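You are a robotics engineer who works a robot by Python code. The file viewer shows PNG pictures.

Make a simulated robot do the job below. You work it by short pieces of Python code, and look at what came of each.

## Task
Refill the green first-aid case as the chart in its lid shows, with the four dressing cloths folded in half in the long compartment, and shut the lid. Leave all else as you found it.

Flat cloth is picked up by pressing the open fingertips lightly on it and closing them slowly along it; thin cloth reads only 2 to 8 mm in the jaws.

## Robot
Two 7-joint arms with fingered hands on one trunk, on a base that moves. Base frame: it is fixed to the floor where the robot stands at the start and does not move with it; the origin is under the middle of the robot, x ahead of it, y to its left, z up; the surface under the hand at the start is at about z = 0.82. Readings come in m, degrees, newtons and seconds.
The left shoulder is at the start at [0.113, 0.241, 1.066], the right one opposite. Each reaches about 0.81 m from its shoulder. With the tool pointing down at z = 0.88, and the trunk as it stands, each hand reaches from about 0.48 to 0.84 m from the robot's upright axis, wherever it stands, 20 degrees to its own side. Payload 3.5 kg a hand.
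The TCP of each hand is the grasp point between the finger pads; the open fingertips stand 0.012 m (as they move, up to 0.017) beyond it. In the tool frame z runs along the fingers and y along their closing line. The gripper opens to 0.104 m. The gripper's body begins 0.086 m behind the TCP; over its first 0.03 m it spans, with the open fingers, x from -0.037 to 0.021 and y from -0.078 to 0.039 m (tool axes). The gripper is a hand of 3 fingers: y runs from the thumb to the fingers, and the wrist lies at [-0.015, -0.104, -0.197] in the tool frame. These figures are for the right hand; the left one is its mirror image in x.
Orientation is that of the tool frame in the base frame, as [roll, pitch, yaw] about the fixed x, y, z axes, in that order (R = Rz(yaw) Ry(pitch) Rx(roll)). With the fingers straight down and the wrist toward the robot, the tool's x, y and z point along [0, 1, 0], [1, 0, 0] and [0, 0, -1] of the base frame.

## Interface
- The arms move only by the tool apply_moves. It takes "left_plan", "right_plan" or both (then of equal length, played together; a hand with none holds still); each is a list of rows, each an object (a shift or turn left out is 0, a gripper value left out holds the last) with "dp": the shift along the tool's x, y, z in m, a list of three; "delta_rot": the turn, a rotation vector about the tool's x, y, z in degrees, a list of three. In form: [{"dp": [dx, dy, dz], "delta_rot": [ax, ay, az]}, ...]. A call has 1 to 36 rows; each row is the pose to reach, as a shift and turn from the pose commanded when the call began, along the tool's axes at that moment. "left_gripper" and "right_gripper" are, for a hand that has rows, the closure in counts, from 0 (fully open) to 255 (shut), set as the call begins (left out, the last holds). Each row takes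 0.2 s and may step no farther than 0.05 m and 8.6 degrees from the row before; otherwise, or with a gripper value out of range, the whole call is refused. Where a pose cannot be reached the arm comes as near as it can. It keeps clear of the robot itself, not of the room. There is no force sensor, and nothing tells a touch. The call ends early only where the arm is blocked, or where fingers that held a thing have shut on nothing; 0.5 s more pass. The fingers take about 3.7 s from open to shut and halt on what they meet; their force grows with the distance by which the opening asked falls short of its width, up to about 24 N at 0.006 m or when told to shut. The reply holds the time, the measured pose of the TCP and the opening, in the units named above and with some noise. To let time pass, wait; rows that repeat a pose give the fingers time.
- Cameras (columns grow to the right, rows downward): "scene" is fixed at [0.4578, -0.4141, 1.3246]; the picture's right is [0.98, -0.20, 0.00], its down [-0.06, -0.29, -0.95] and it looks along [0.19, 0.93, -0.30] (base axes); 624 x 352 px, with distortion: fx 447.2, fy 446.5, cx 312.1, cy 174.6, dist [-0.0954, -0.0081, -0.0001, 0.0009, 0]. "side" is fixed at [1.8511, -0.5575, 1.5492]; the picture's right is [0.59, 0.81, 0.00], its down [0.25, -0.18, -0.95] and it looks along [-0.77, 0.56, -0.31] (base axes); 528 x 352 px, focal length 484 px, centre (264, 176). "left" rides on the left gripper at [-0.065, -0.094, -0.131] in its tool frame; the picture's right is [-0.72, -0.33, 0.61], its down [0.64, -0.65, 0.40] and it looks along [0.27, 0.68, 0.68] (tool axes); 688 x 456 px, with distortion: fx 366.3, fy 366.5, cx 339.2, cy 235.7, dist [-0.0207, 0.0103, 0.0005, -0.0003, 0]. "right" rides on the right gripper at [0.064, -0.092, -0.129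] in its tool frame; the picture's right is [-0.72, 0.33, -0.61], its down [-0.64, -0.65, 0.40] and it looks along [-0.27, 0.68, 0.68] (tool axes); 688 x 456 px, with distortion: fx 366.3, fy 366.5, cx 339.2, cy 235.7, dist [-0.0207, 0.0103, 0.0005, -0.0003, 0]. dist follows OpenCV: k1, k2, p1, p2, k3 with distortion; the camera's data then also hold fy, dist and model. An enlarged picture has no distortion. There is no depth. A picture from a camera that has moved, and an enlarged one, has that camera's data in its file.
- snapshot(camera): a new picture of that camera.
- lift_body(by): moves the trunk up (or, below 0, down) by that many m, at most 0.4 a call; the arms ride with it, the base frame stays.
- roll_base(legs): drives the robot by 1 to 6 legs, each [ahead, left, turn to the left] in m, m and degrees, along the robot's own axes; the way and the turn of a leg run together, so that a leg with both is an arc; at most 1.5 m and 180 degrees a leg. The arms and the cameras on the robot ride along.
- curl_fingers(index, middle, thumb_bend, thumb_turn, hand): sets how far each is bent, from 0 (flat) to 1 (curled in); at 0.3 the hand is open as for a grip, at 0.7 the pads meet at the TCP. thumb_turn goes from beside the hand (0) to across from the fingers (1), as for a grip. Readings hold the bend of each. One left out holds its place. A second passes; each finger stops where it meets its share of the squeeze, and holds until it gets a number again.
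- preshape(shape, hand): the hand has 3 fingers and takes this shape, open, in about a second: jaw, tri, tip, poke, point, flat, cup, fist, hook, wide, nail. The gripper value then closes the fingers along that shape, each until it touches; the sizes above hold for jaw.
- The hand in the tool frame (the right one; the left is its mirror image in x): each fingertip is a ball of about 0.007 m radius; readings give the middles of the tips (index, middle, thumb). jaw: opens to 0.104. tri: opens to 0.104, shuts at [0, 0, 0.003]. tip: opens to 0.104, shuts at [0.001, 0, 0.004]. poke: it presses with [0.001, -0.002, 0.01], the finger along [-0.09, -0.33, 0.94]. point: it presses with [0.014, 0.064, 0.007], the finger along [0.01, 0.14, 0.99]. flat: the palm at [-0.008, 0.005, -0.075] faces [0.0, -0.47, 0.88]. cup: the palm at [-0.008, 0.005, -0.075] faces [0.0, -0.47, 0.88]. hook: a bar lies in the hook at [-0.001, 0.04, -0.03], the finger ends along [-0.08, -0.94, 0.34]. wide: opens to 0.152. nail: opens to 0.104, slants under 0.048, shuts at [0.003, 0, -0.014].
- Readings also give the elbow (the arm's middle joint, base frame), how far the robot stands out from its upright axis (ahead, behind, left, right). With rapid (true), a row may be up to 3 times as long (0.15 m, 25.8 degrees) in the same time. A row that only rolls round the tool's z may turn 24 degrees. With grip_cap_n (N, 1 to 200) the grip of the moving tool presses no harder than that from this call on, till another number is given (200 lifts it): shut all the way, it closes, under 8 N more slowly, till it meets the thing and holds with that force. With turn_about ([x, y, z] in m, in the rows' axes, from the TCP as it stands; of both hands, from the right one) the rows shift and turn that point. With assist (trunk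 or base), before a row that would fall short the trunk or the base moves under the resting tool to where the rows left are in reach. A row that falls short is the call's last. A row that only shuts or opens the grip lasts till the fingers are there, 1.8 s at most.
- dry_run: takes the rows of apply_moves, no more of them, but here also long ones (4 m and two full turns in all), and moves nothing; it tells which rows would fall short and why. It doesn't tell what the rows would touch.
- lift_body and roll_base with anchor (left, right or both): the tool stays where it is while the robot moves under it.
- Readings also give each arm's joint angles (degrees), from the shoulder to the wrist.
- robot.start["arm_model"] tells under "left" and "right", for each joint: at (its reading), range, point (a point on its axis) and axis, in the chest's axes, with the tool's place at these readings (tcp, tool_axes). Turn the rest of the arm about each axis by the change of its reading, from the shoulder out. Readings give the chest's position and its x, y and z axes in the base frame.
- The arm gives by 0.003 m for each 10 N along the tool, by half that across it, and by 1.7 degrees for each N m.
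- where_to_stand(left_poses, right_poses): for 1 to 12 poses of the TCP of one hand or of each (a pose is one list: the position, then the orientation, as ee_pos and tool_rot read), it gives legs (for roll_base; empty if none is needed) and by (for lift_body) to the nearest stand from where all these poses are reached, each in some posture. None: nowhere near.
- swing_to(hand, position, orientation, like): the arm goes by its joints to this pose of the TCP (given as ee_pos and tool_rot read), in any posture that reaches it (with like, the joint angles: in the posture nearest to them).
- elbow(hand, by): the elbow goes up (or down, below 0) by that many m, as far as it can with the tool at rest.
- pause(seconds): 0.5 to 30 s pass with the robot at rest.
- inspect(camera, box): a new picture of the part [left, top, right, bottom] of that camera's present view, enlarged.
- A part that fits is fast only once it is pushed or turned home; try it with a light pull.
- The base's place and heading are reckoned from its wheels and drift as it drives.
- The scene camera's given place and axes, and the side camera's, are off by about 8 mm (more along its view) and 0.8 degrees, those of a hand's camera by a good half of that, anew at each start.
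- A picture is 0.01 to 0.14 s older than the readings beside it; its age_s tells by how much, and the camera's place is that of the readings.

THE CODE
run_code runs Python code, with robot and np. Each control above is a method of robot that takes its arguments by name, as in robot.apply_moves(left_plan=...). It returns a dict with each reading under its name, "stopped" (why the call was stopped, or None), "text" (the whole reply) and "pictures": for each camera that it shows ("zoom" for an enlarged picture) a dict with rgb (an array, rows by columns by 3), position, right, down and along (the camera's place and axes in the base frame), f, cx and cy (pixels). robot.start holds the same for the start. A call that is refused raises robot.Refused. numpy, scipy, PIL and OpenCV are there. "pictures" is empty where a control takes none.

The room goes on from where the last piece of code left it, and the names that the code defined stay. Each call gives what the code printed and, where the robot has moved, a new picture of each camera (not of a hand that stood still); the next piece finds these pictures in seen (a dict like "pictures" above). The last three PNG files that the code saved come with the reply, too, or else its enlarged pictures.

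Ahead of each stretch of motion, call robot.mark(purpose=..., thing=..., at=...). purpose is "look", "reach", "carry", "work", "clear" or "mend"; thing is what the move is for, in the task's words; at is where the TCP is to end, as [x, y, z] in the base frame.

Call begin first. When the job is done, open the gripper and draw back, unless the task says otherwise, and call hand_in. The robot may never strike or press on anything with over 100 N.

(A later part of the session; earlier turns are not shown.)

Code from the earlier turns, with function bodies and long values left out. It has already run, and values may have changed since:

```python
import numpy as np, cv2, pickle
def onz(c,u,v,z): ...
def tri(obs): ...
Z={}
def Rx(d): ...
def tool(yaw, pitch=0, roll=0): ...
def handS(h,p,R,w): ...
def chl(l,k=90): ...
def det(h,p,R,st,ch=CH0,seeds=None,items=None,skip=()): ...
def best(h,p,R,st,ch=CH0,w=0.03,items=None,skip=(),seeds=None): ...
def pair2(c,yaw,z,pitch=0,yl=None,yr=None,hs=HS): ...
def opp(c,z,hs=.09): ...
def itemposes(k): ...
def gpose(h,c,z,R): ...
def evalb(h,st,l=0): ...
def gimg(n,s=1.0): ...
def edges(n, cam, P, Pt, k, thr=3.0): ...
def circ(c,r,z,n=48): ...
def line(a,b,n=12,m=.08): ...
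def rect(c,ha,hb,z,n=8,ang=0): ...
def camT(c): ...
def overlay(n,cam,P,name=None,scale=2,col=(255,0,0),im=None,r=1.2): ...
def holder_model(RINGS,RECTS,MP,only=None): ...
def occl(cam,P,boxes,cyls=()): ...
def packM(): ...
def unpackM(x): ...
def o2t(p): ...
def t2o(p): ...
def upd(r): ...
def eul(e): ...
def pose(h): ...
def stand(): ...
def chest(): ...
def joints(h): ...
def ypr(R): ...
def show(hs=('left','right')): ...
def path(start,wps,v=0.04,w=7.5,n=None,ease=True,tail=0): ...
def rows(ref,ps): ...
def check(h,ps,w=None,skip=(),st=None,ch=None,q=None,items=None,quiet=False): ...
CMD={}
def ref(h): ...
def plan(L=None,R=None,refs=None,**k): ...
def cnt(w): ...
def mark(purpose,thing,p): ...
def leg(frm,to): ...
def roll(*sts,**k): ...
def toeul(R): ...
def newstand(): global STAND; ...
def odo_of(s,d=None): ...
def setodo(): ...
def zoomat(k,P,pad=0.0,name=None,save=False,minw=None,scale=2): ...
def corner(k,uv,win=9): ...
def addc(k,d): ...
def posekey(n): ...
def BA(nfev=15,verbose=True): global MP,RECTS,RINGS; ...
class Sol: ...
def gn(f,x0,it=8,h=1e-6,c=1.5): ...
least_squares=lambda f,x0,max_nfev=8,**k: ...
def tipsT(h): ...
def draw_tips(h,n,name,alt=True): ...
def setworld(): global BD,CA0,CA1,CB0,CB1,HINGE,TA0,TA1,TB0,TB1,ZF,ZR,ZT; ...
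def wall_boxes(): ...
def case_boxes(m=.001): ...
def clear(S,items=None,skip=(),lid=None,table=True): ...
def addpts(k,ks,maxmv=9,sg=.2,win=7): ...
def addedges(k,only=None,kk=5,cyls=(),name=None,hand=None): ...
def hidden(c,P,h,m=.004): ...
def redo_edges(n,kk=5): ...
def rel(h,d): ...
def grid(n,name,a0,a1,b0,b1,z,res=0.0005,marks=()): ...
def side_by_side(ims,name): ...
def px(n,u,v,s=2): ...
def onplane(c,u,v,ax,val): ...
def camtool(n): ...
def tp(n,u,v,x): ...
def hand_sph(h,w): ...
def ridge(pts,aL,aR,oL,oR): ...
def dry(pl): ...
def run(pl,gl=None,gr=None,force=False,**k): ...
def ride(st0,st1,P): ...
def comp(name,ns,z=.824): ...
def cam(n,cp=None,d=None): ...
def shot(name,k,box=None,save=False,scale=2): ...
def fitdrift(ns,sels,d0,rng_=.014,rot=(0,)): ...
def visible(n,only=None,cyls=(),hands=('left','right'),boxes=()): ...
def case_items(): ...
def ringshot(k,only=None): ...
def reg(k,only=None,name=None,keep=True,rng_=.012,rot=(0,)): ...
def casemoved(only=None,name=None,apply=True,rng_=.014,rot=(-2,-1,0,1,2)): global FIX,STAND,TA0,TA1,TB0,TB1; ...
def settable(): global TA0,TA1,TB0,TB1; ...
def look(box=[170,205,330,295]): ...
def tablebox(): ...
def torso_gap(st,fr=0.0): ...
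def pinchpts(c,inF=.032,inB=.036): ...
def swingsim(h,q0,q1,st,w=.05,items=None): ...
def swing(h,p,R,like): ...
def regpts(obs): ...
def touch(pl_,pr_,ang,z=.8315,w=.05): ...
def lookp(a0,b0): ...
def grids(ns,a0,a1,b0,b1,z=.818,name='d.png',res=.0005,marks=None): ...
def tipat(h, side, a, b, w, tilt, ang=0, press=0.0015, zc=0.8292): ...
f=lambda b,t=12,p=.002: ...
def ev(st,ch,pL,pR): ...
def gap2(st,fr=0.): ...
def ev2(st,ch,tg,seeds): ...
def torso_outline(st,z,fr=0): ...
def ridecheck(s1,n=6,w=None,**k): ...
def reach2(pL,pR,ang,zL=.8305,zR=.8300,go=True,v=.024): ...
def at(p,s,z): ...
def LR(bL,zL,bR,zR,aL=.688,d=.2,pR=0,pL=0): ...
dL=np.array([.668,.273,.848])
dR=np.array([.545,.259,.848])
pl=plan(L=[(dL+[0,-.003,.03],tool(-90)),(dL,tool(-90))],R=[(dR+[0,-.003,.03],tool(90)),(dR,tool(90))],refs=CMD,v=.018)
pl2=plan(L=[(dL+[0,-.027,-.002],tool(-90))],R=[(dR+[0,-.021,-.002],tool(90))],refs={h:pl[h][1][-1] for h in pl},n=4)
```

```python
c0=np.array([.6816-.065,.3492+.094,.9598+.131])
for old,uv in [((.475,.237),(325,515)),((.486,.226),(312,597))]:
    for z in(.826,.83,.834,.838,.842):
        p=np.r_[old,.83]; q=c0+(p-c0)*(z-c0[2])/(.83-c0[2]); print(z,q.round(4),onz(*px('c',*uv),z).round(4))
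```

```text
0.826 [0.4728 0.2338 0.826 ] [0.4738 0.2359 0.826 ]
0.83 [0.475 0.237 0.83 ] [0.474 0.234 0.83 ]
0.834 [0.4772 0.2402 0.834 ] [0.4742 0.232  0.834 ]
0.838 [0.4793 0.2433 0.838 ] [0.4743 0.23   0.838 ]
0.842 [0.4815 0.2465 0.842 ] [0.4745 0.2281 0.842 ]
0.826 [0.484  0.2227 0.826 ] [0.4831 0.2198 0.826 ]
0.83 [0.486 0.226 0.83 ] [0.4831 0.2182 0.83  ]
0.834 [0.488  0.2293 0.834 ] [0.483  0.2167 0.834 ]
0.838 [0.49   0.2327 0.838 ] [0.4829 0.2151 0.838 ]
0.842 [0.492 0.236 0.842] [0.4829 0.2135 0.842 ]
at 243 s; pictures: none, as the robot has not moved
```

```python
pl=plan(L=[(np.array([.668,.274,.839]),tool(-90))],R=[(np.array([.545,.259,.839]),tool(90))],refs=CMD,n=3)
run(pl); show()
```

```text
dry: every row is in reach
  left at [0.6679 0.2739 0.8389] [-89.97   0.1    0.1 ] err mm [-0.1 -0.1 -0.1] w 0.0
  right at [0.5447 0.2587 0.8391] [90.13  0.1   0.  ] err mm [-0.3 -0.3  0.1] w 0.0
t 243.9 stand [  0.109    0.4418 -19.9668] chest [0.0919 0.0016 1.0704]
  left [0.6679 0.2739 0.8389] [-89.97   0.1    0.1 ] w 0.0 q [96.7, 27.9, -83.0, 86.5, 90.9, -56.3, -14.4] tips [[-0.008, 0.0009, 0.0038], [0.0105, 0.0024, 0.0031], [0.0008, -0.005, 0.0017]]
  right [0.5447 0.2587 0.8391] [90.13  0.1   0.  ] w 0.0 q [91.4, 28.3, -77.0, 96.3, 105.0, -71.1, -46.9] tips [[0.0069, 0.0018, 0.0046], [-0.0105, 0.0026, 0.0031], [-0.0007, -0.0041, 0.0031]]
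at 244 s; pictures: scene, right, left, side
```

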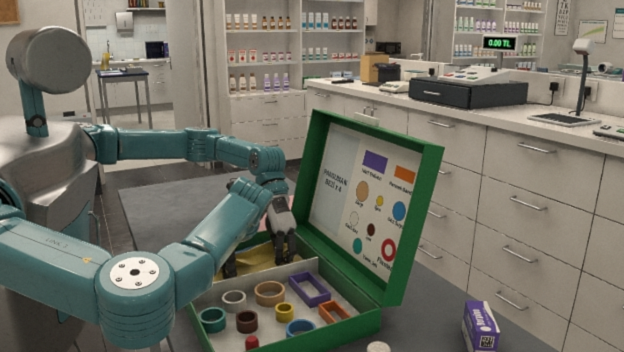

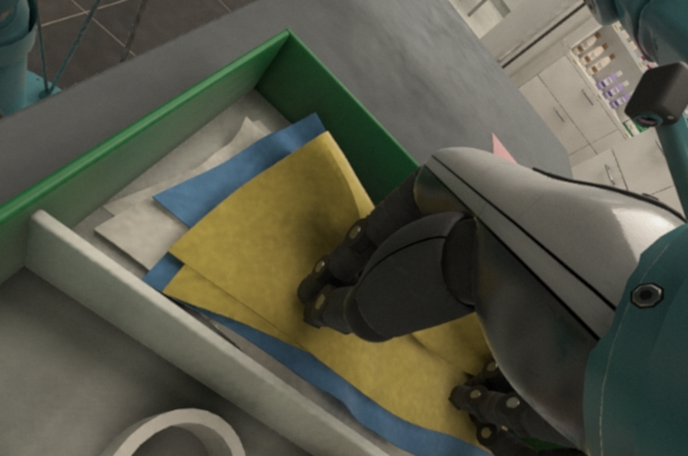

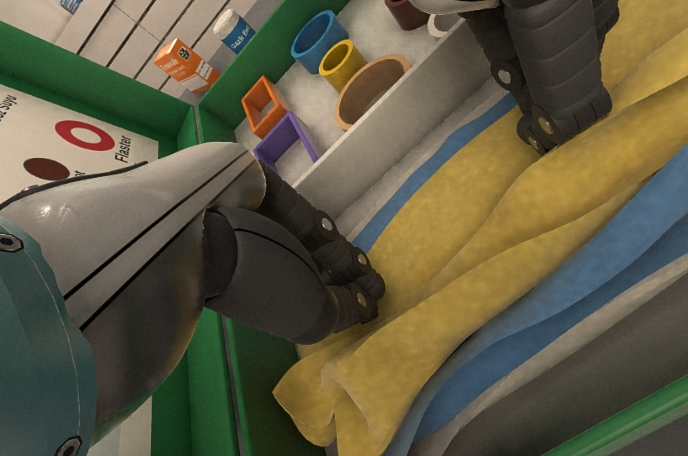

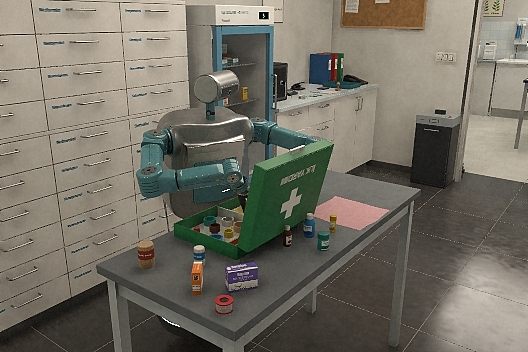

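```python
pl=plan(L=[(np.array([.668,.274,.8365]),tool(-90))],R=[(np.array([.545,.259,.8365]),tool(90))],refs=CMD,n=2)
pl2=plan(L=[(np.array([.666,.250,.8365]),tool(-90))],R=[(np.array([.542,.243,.8365]),tool(90,-3))],refs={h:pl[h][1][-1] for h in pl},n=5)
for h in pl: pl[h]=(pl[h][0],pl[h][1]+pl2[h][1]); check(h,pl[h][1],w=.0,skip=('table',)); print(clear(handS(h,*pl[h][1][-1],0.0)[:,:],None,('table',)) if False else '')
```

```text
left: n=7 ikerr=0.0000 margin=(46, 6) hand=(0.0103, 'case', 6) arm=(0.0413, 'lid', 2) self=(0.054, 6) qend=[ 96.  23. -82.  82.  89. -57. -14.]

  right: n=7 ikerr=0.0000 margin=(42, 4) hand=(0.0069, 'case', 6) arm=(0.0979, 'case', 1) self=(0.062, 0) qend=[ 92.  29. -77.  97. 103. -73. -46.]

at 244 s; pictures: none, as the robot has not moved
```

```python
run(pl); show()
shot('b','left',None,True); shot('c','right',None,True); zoomat('scene',np.array([[.45,.15,.82],[.75,.37,.92],[.45,.37,.82],[.75,.15,.82]]),5,'a',True)
```

```text
dry: every row is in reach
  left at [0.6661 0.2504 0.8379] [-89.97   0.1    0.1 ] err mm [0.1 0.4 1.4] w 0.0
  right at [0.5422 0.2432 0.8377] [90.03 -2.7   0.1 ] err mm [0.2 0.2 1.2] w 0.0
t 245.8 stand [  0.109    0.4418 -19.9668] chest [0.0915 0.0017 1.0705]
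  left [0.6661 0.2504 0.8379] [-89.97   0.1    0.1 ] w 0.0 q [97.5, 23.6, -84.2, 82.4, 91.0, -55.5, -14.0] tips [[-0.0063, 0.0011, 0.0044], [0.0105, 0.0024, 0.0031], [0.0019, -0.0048, 0.0021]]
  right [0.5422 0.2432 0.8377] [90.03 -2.7   0.1 ] w 0.0 q [92.3, 29.4, -77.5, 96.9, 104.0, -72.9, -46.7] tips [[0.0055, 0.002, 0.0038], [-0.0101, 0.0029, 0.003], [-0.0021, -0.004, 0.0026]]
at 246 s; pictures: scene, right, left, side, b.png, c.png, a.png
```

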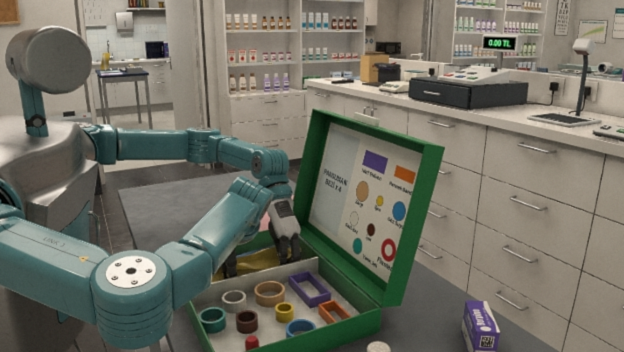

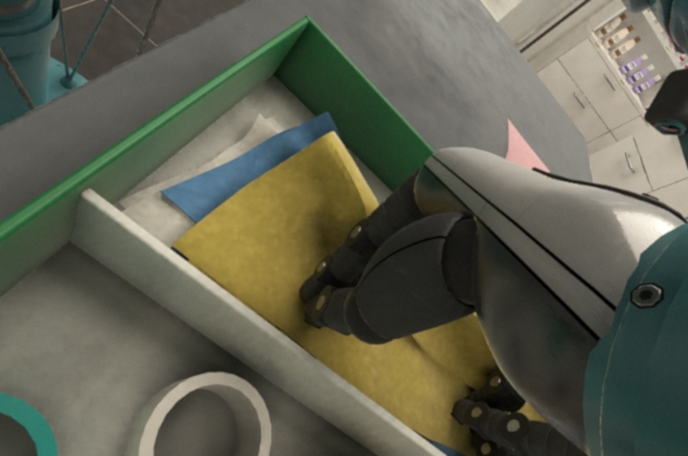

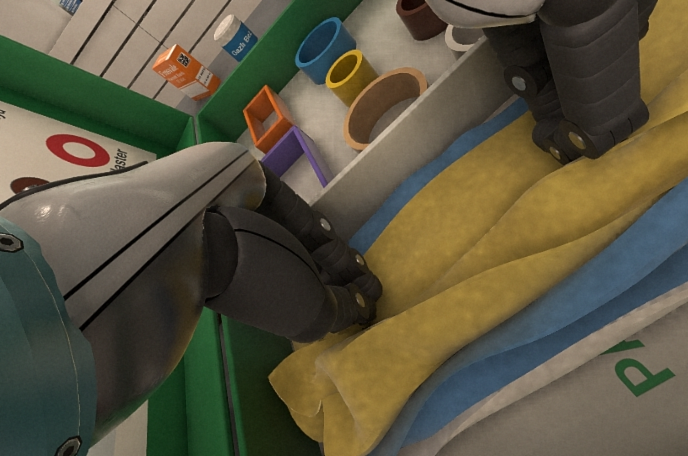

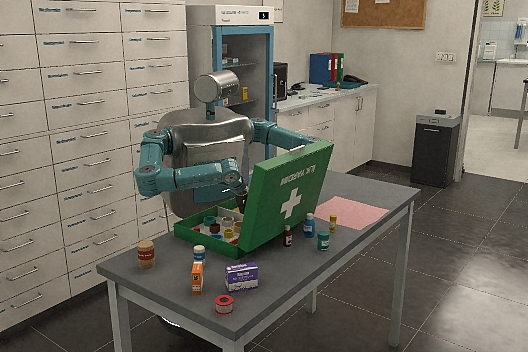

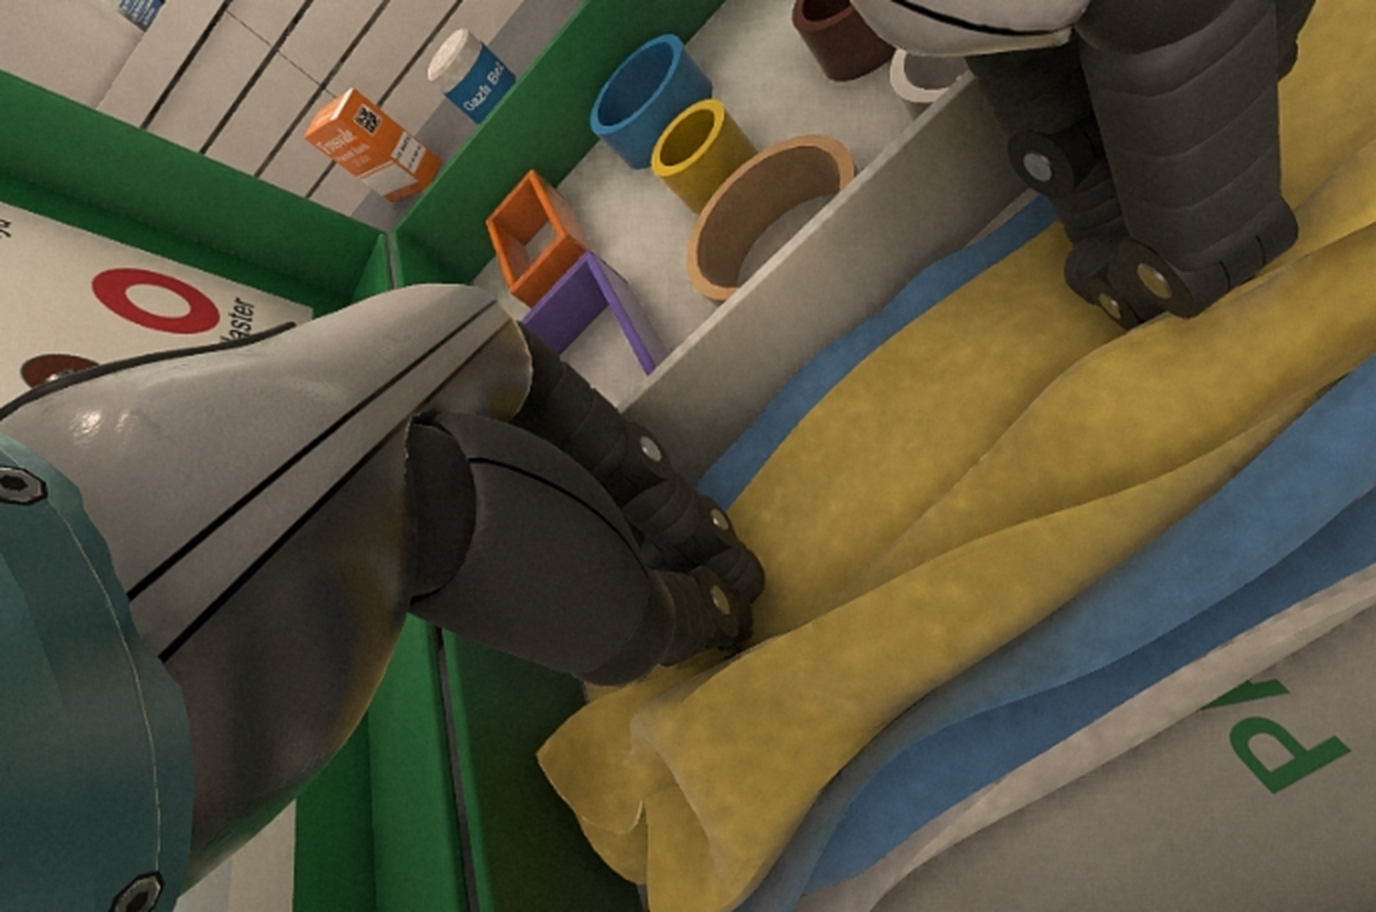

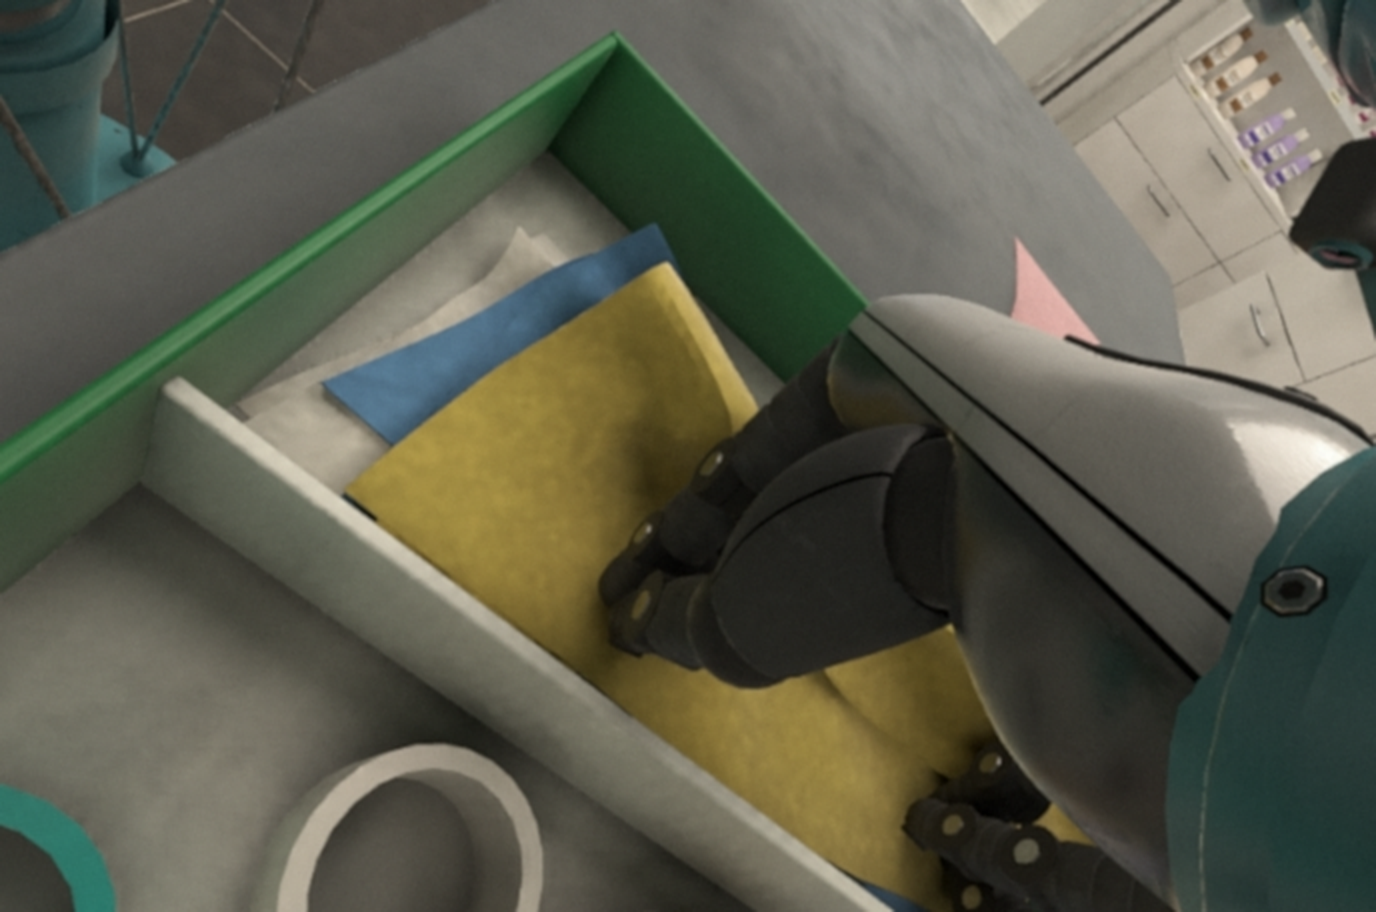

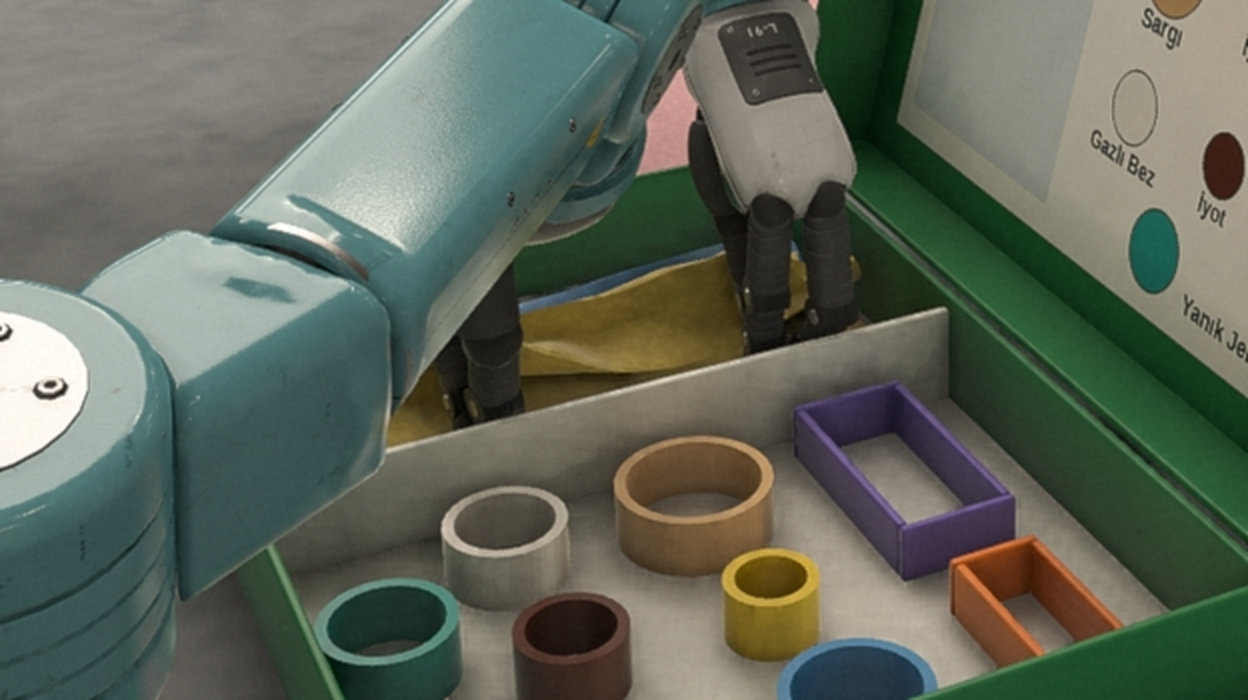

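```python
print(tipsT('left').round(4),tipsT('right').round(4))
def spread(w0,w1,tilt0,tilt1,bL=.2485,bR=.2385):
    n=int(np.ceil((w1-w0)/.0056)); pl={}
    for h,a,b in(('left',.666,bL),('right',.542,bR)):
        ps=[tipat(h,-1,a,b,w0+(w1-w0)*(i+1)/n,tilt0+(tilt1-tilt0)*min(1,(i+1)/3),press=.0012,zc=.8345) for i in range(n)]
        pl[h]=(CMD[h],ps+[ps[-1]])
        for w_,p_ in((w0+.005,ps[0]),((w0+w1)/2,ps[n//2]),(w1,ps[-1])): print(h,p_[0].round(4),clear(handS(h,*p_,w_),None,('table',)))
    return pl
pl=spread(-.004,.04,0,6)
dry(pl)
```

```text
[[0.6598 0.2493 0.8335]
 [0.6766 0.248  0.8348]
 [0.668  0.2552 0.8358]] [[0.5367 0.245  0.8338]
 [0.5523 0.246  0.8345]
 [0.5443 0.2391 0.8353]]
left [0.666  0.2566 0.8374] (0.0151, 'case')
left [0.666  0.2672 0.8391] (0.0178, 'case')
left [0.666  0.2755 0.84  ] (0.019, 'case')
right [0.542  0.2466 0.8366] (0.0069, 'case')
right [0.542  0.2573 0.8383] (0.0087, 'case')
right [0.542  0.2655 0.8392] (0.0081, 'case')
  dry: every row is in reach
at 246 s; pictures: scene, side
```

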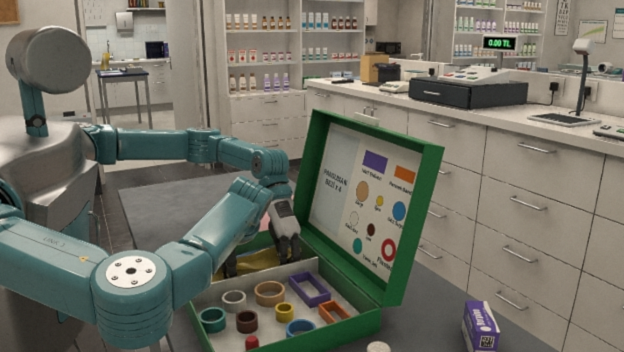

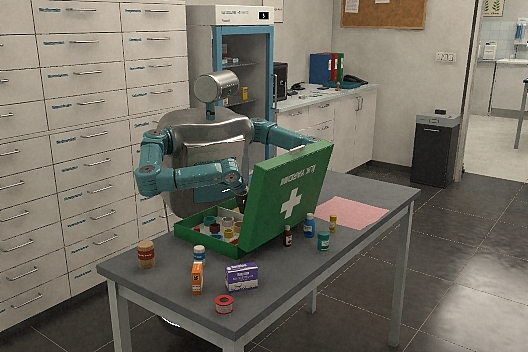

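```python
mark('mend','yellow dressing cloth',pl['left'][1][-1][0])
run(pl,cnt(.04),cnt(.04)); show(); print(tipsT('left').round(4),tipsT('right').round(4))
shot('b','left',None,True); shot('c','right',None,True); zoomat('scene',np.array([[.45,.15,.82],[.75,.37,.92],[.45,.37,.82],[.75,.15,.82]]),5,'a',True)
```

```text
dry: every row is in reach
  left at [0.6654 0.2751 0.8406] [-89.87  -5.7   -0.1 ] err mm [-0.6 -0.4  0.6] w 0.0324
  right at [0.5417 0.2655 0.8398] [90.13  5.9   0.  ] err mm [-0.3 -0.   0.6] w 0.0288
t 248.1 stand [  0.1089   0.4418 -19.9668] chest [0.0918 0.0016 1.0706]
  left [0.6654 0.2751 0.8406] [-89.87  -5.7   -0.1 ] w 0.0324 q [99.7, 24.6, -85.3, 83.5, 91.5, -61.3, -12.7] tips [[-0.0056, 0.0245, 0.004], [0.0114, 0.023, 0.0024], [-0.0002, -0.0169, 0.0016]]
  right [0.5417 0.2655 0.8398] [90.13  5.9   0.  ] w 0.0288 q [88.9, 29.9, -75.5, 96.6, 108.6, -68.2, -50.3] tips [[0.0057, 0.0209, 0.0043], [-0.0104, 0.0192, 0.0042], [0.0003, -0.0188, 0.0017]]
[[0.6598 0.2511 0.8342]
 [0.6768 0.2525 0.8359]
 [0.6651 0.2921 0.8407]] [[0.5359 0.2867 0.8377]
 [0.552  0.2851 0.8376]
 [0.5414 0.247  0.8362]]
at 248 s; pictures: scene, right, left, side, b.png, c.png, a.png
```

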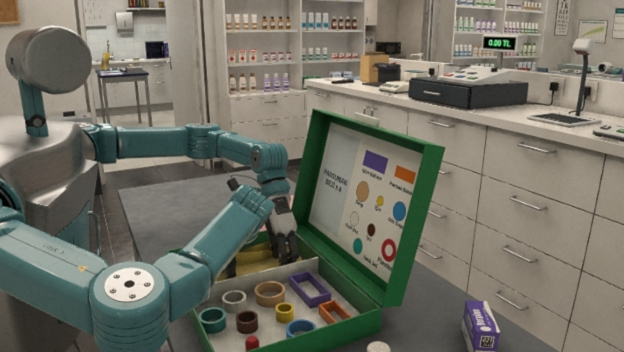

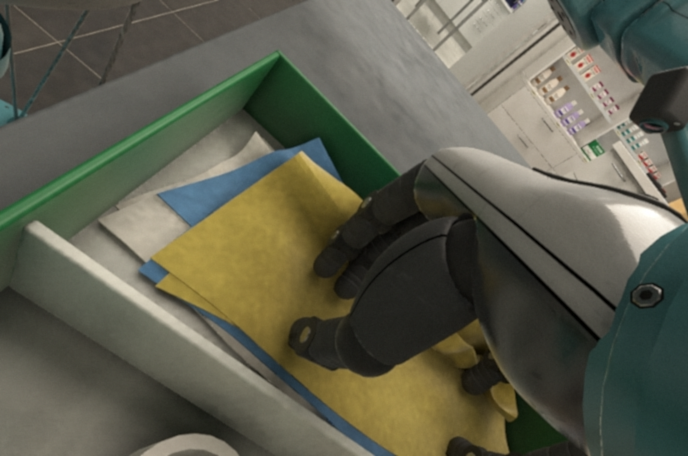

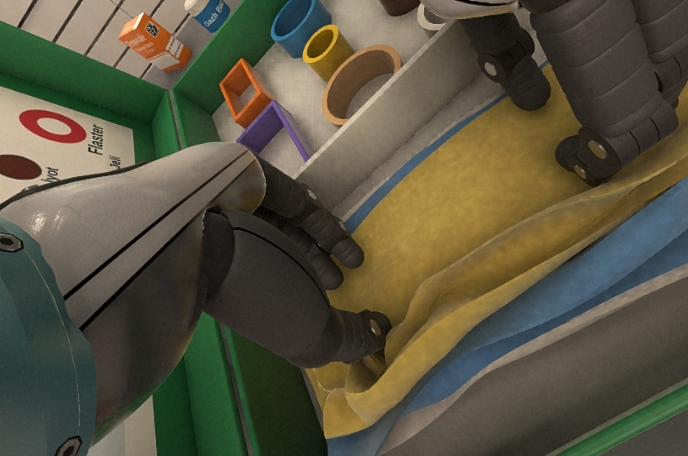

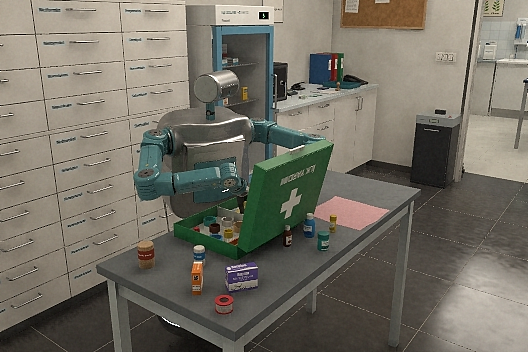

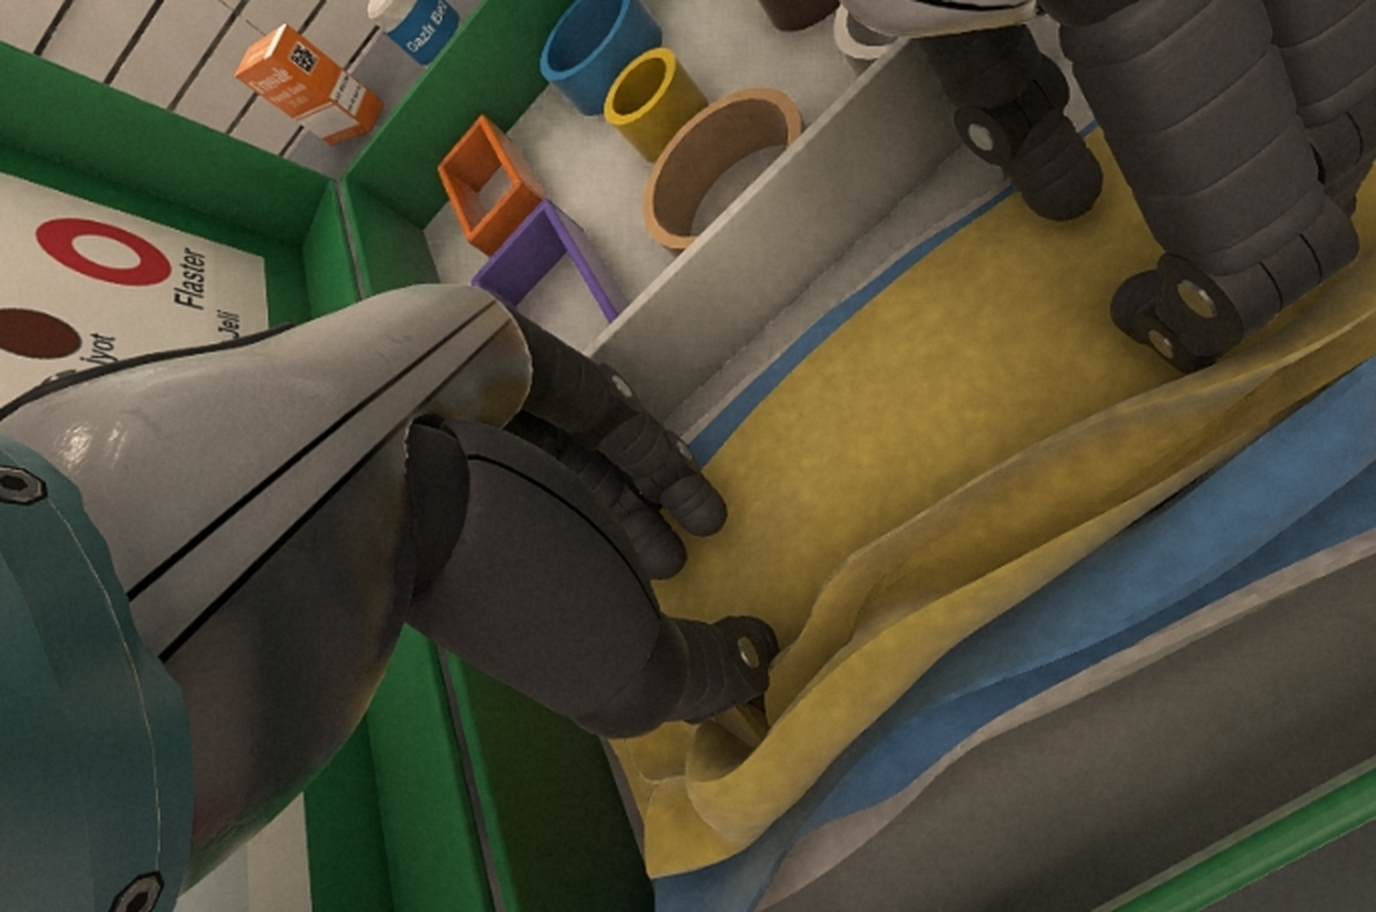

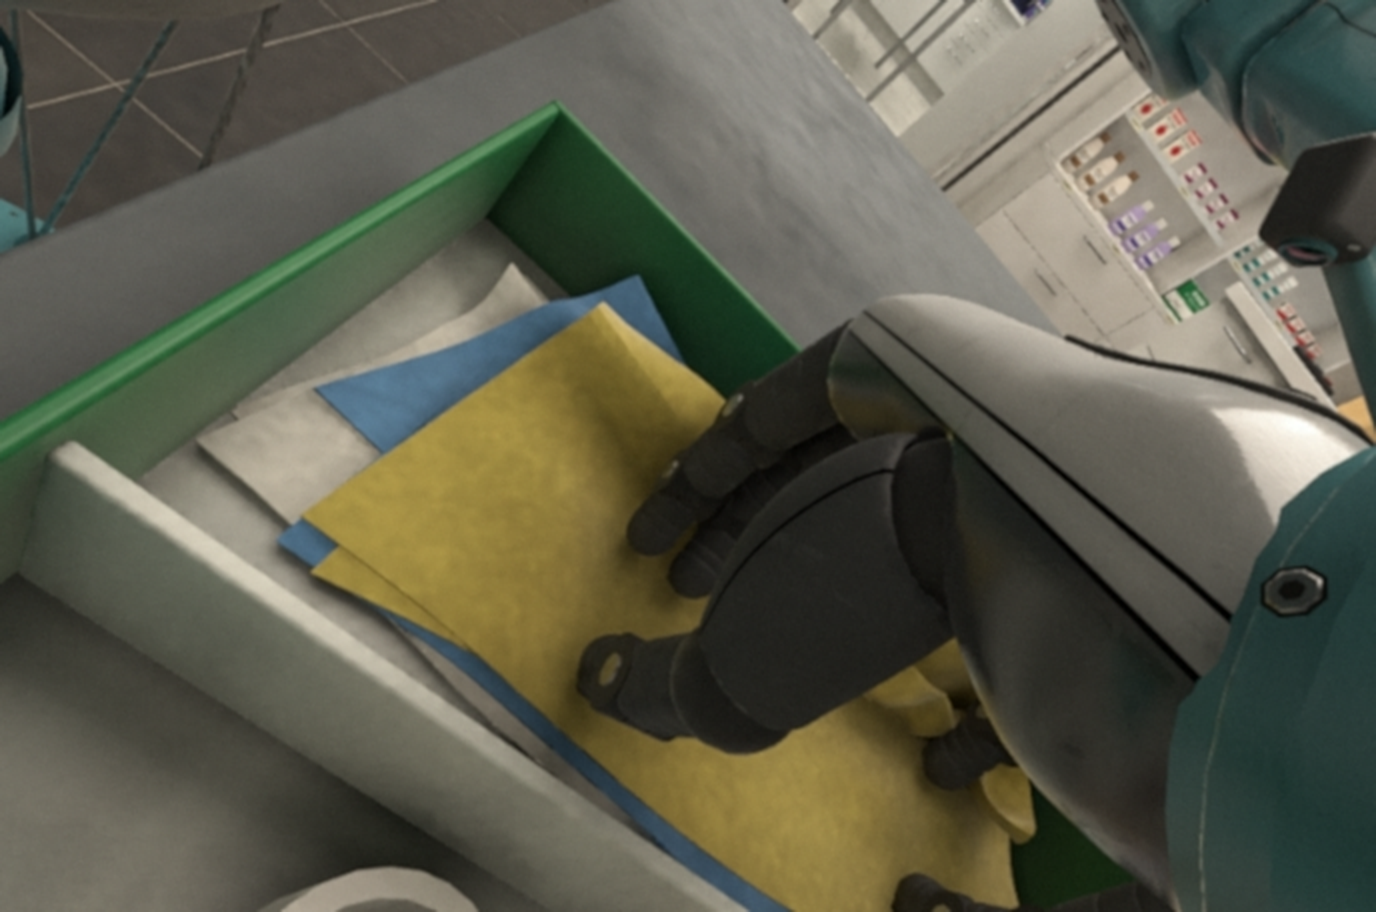

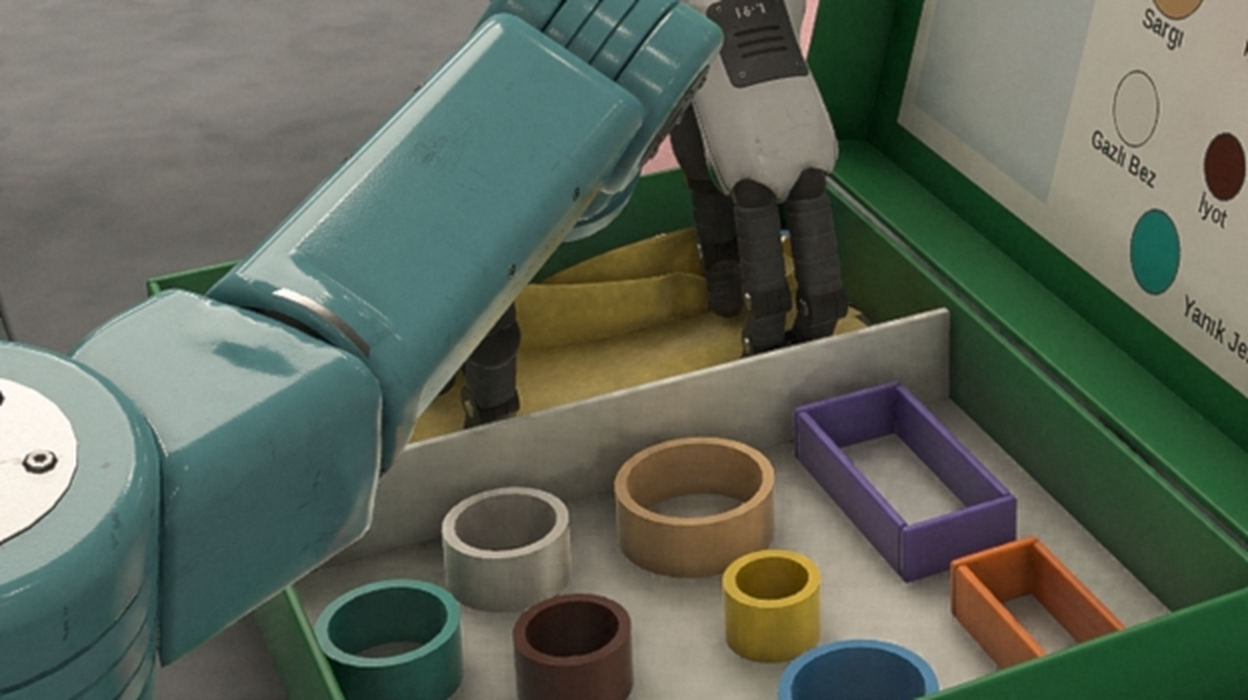

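```python
upd(robot.snapshot(camera='left')); show(); print(tipsT('left').round(4),tipsT('right').round(4))
```

```text
t 248.1 stand [  0.1089   0.4418 -19.9668] chest [0.0918 0.0016 1.0706]
  left [0.6654 0.2751 0.8406] [-89.87  -5.7   -0.1 ] w 0.0324 q [99.7, 24.6, -85.3, 83.5, 91.5, -61.3, -12.7] tips [[-0.0056, 0.0245, 0.004], [0.0114, 0.023, 0.0024], [-0.0002, -0.0169, 0.0016]]
  right [0.5417 0.2655 0.8398] [90.13  5.9   0.  ] w 0.0288 q [88.9, 29.9, -75.5, 96.6, 108.6, -68.2, -50.3] tips [[0.0057, 0.0209, 0.0043], [-0.0104, 0.0192, 0.0042], [0.0003, -0.0188, 0.0017]]
[[0.6598 0.2511 0.8342]
 [0.6768 0.2525 0.8359]
 [0.6651 0.2921 0.8407]] [[0.5359 0.2867 0.8377]
 [0.552  0.2851 0.8376]
 [0.5414 0.247  0.8362]]
at 248 s; pictures: none, as the robot has not moved
```

```python
pl=spread(.031,.064,6,7,bL=.250,bR=.243)
run(pl,cnt(.07),cnt(.07)); show(); print(tipsT('left').round(4),tipsT('right').round(4))
shot('b','left',None,True); shot('c','right',None,True); zoomat('scene',np.array([[.45,.15,.82],[.75,.37,.92],[.45,.37,.82],[.75,.15,.82]]),5,'a',True)
```

```text
left [0.666  0.2752 0.8399] (0.0197, 'case')
left [0.666  0.2833 0.8412] (0.0237, 'case')
left [0.666  0.2887 0.8419] (0.0181, 'case')
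right [0.542  0.2683 0.8391] (0.0122, 'case')
right [0.542  0.2764 0.8404] (0.0155, 'case')
right [0.542  0.2818 0.8411] (0.0141, 'case')
  dry: every row is in reach
  left at [0.6656 0.288  0.8428] [-89.77  -6.6    0.1 ] err mm [-0.4 -0.8  0.9] w 0.0506
  right at [0.542  0.2811 0.8422] [90.13  6.5  -0.1 ] err mm [ 0.  -0.7  1.1] w 0.0541
t 250.5 stand [  0.109    0.4418 -19.9668] chest [0.0915 0.0014 1.0706]
  left [0.6656 0.288  0.8428] [-89.77  -6.6    0.1 ] w 0.0506 q [100.0, 26.4, -85.2, 85.5, 91.4, -62.3, -12.4] tips [[-0.0057, 0.0331, 0.0045], [0.0102, 0.0349, 0.0036], [0.0, -0.0298, 0.0034]]
  right [0.542  0.2811 0.8422] [90.13  6.5  -0.1 ] w 0.0541 q [88.8, 28.2, -75.5, 96.8, 107.8, -67.2, -48.6] tips [[0.0058, 0.0308, 0.0038], [-0.0114, 0.034, 0.0032], [0.0007, -0.0346, 0.0036]]
[[0.66   0.2556 0.8345]
 [0.676  0.2538 0.8352]
 [0.6655 0.318  0.8428]] [[0.5361 0.3122 0.8419]
 [0.5533 0.3153 0.8429]
 [0.5414 0.2472 0.8347]]
at 251 s; pictures: scene, right, left, side, b.png, c.png, a.png
```

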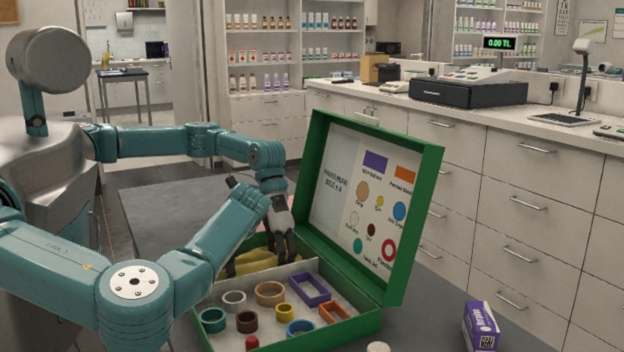

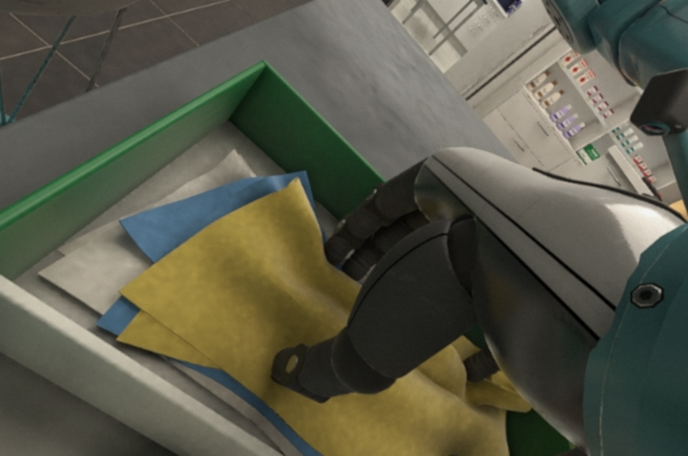

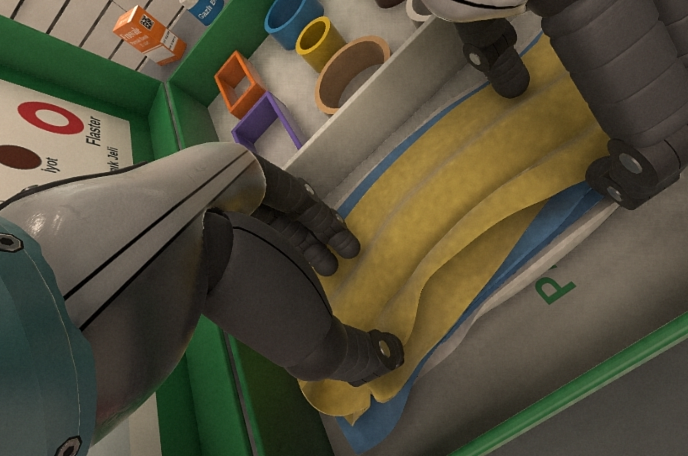

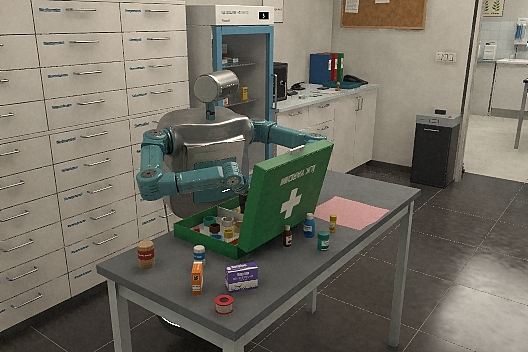

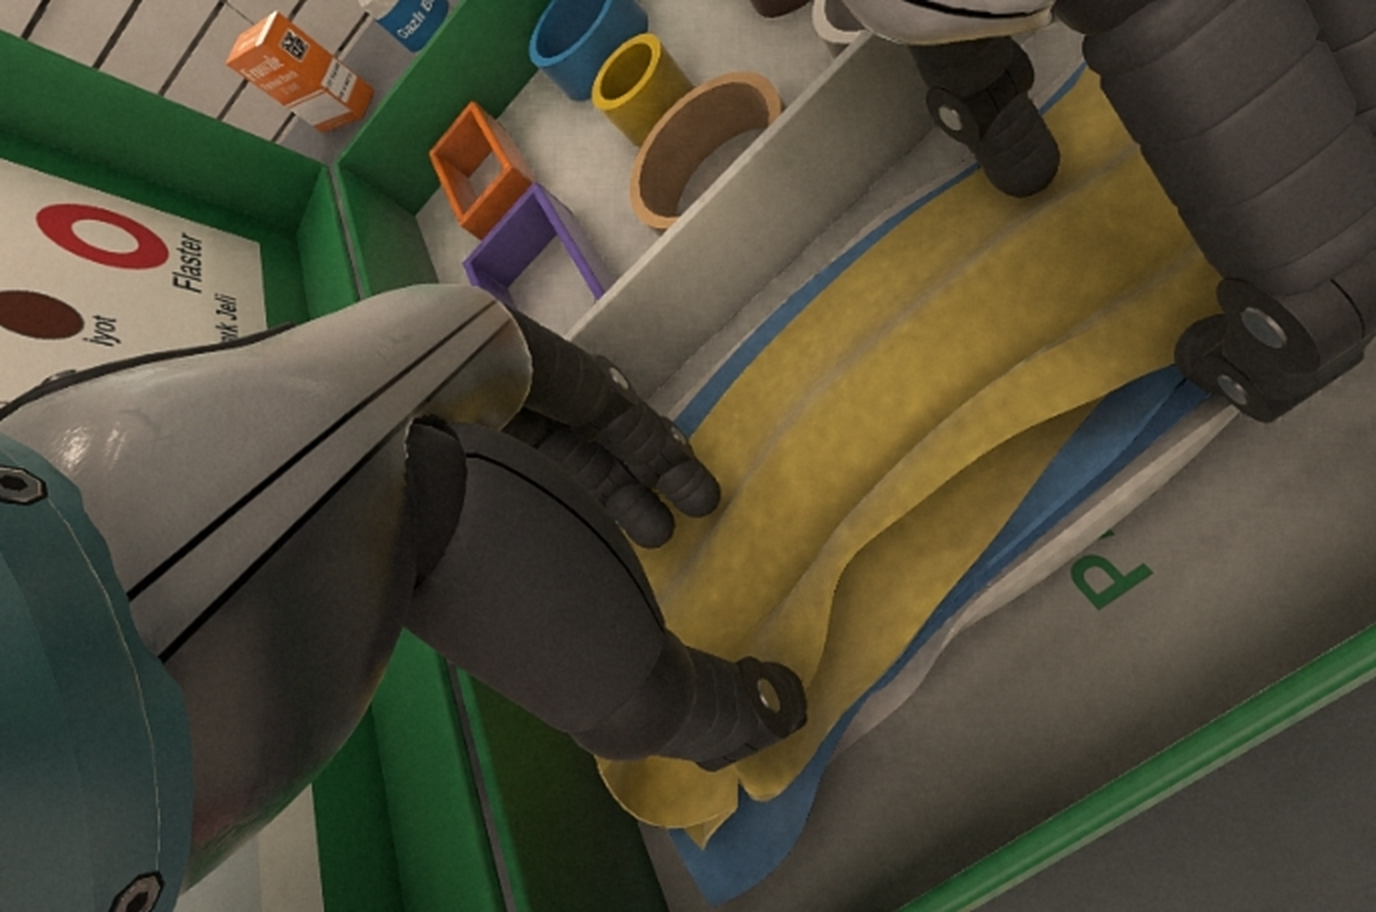

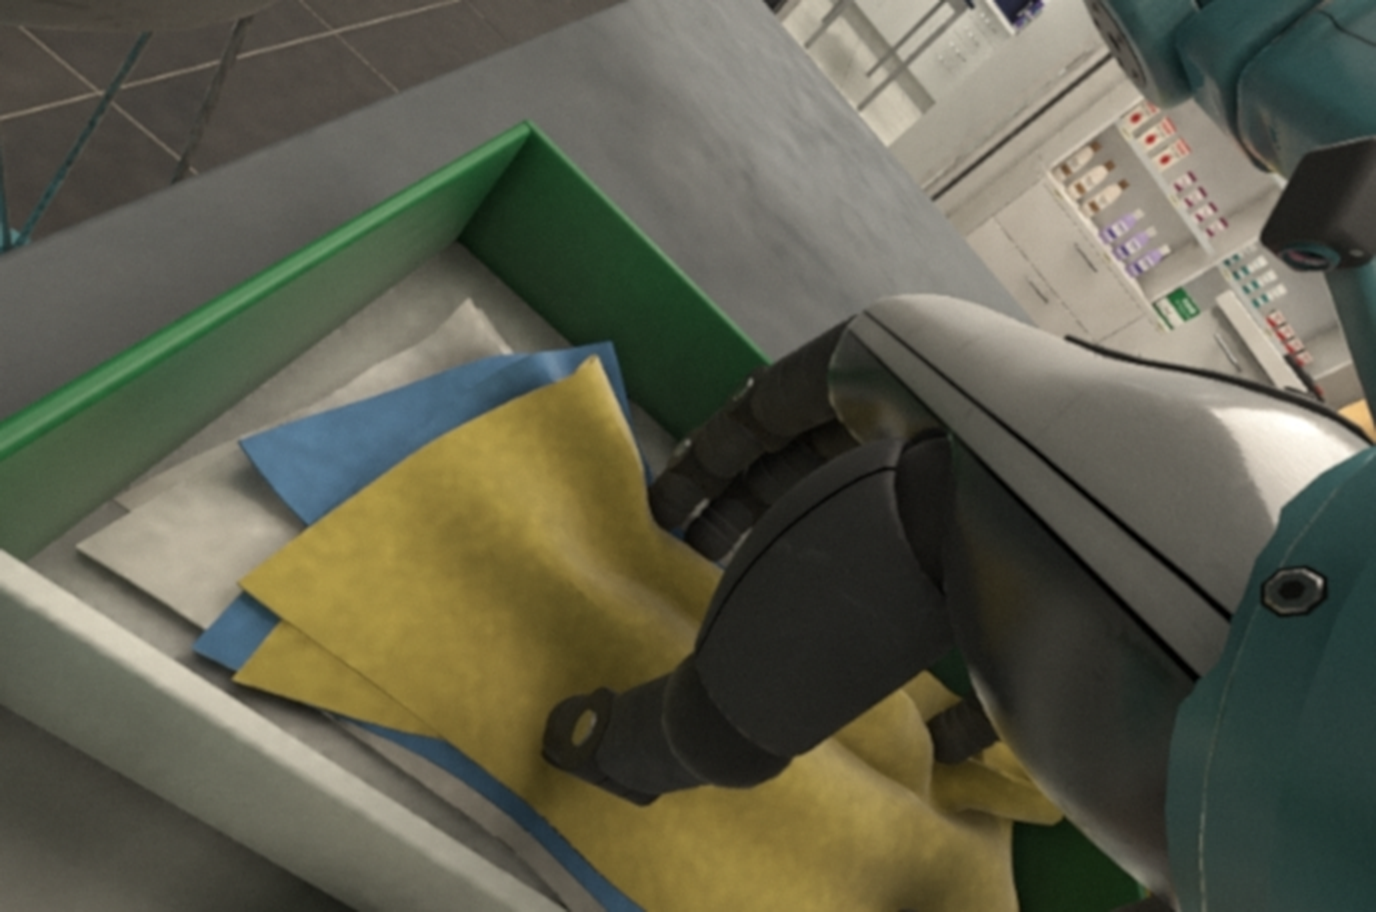

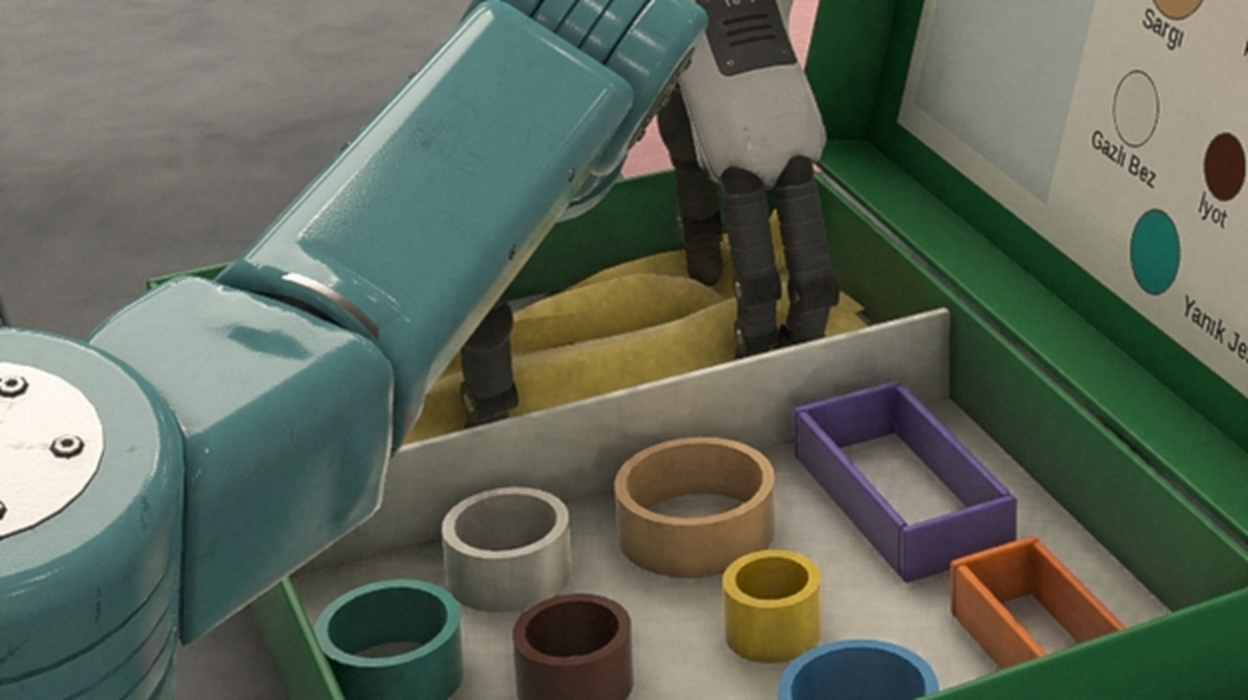

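```python
pl=plan(L=[(np.array([.666,.29,.875]),tool(-90,-3)),(np.array([.68,.335,.96]),tool(-90))],R=[(np.array([.54,.288,.875]),tool(90,3)),(np.array([.51,.30,.96]),tool(90))],refs=CMD,v=.02)
for h in pl: check(h,pl[h][1],w=.07,skip=('table',))
mark('clear','yellow dressing cloth',[.68,.335,.96])
run(pl); show()
shot('b','left',None,True); shot('c','right',None,True); zoomat('scene',np.array([[.45,.15,.82],[.75,.37,.92],[.45,.37,.82],[.75,.15,.82]]),5,'a',True)
```

```text
left: n=9 ikerr=0.0000 margin=(44, 8) hand=(0.0147, 'case', 0) arm=(0.0486, 'lid', 0) self=(0.059, 0) qend=[106.  36. -75.  90. 101. -71. -16.]
  right: n=9 ikerr=0.0000 margin=(38, 8) hand=(0.013, 'case', 0) arm=(0.0958, 'case', 0) self=(0.056, 5) qend=[104.  25. -71. 103. 112. -77. -30.]
  dry: every row is in reach
  left at [0.6801 0.3352 0.9601] [-90.07  -0.3    0.  ] err mm [0.1 0.2 0.1] w 0.0695
  right at [0.5099 0.2996 0.96  ] [89.93  0.2   0.1 ] err mm [-0.1 -0.4 -0. ] w 0.0674
t 253.3 stand [  0.109    0.4418 -19.9668] chest [0.0916 0.0016 1.0712]
  left [0.6801 0.3352 0.9601] [-90.07  -0.3    0.  ] w 0.0695 q [107.5, 36.2, -76.3, 89.5, 102.2, -69.9, -16.7] tips [[-0.006, 0.0422, 0.0045], [0.0101, 0.0421, 0.004], [-0.0002, -0.0429, 0.0031]]
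  right [0.5099 0.2996 0.96  ] [89.93  0.2   0.1 ] w 0.0674 q [103.8, 25.3, -71.2, 103.5, 112.3, -75.9, -30.7] tips [[0.0066, 0.0417, 0.0042], [-0.0105, 0.0422, 0.004], [-0.0002, -0.0428, 0.0029]]
at 253 s; pictures: scene, right, left, side, b.png, c.png, a.png
```

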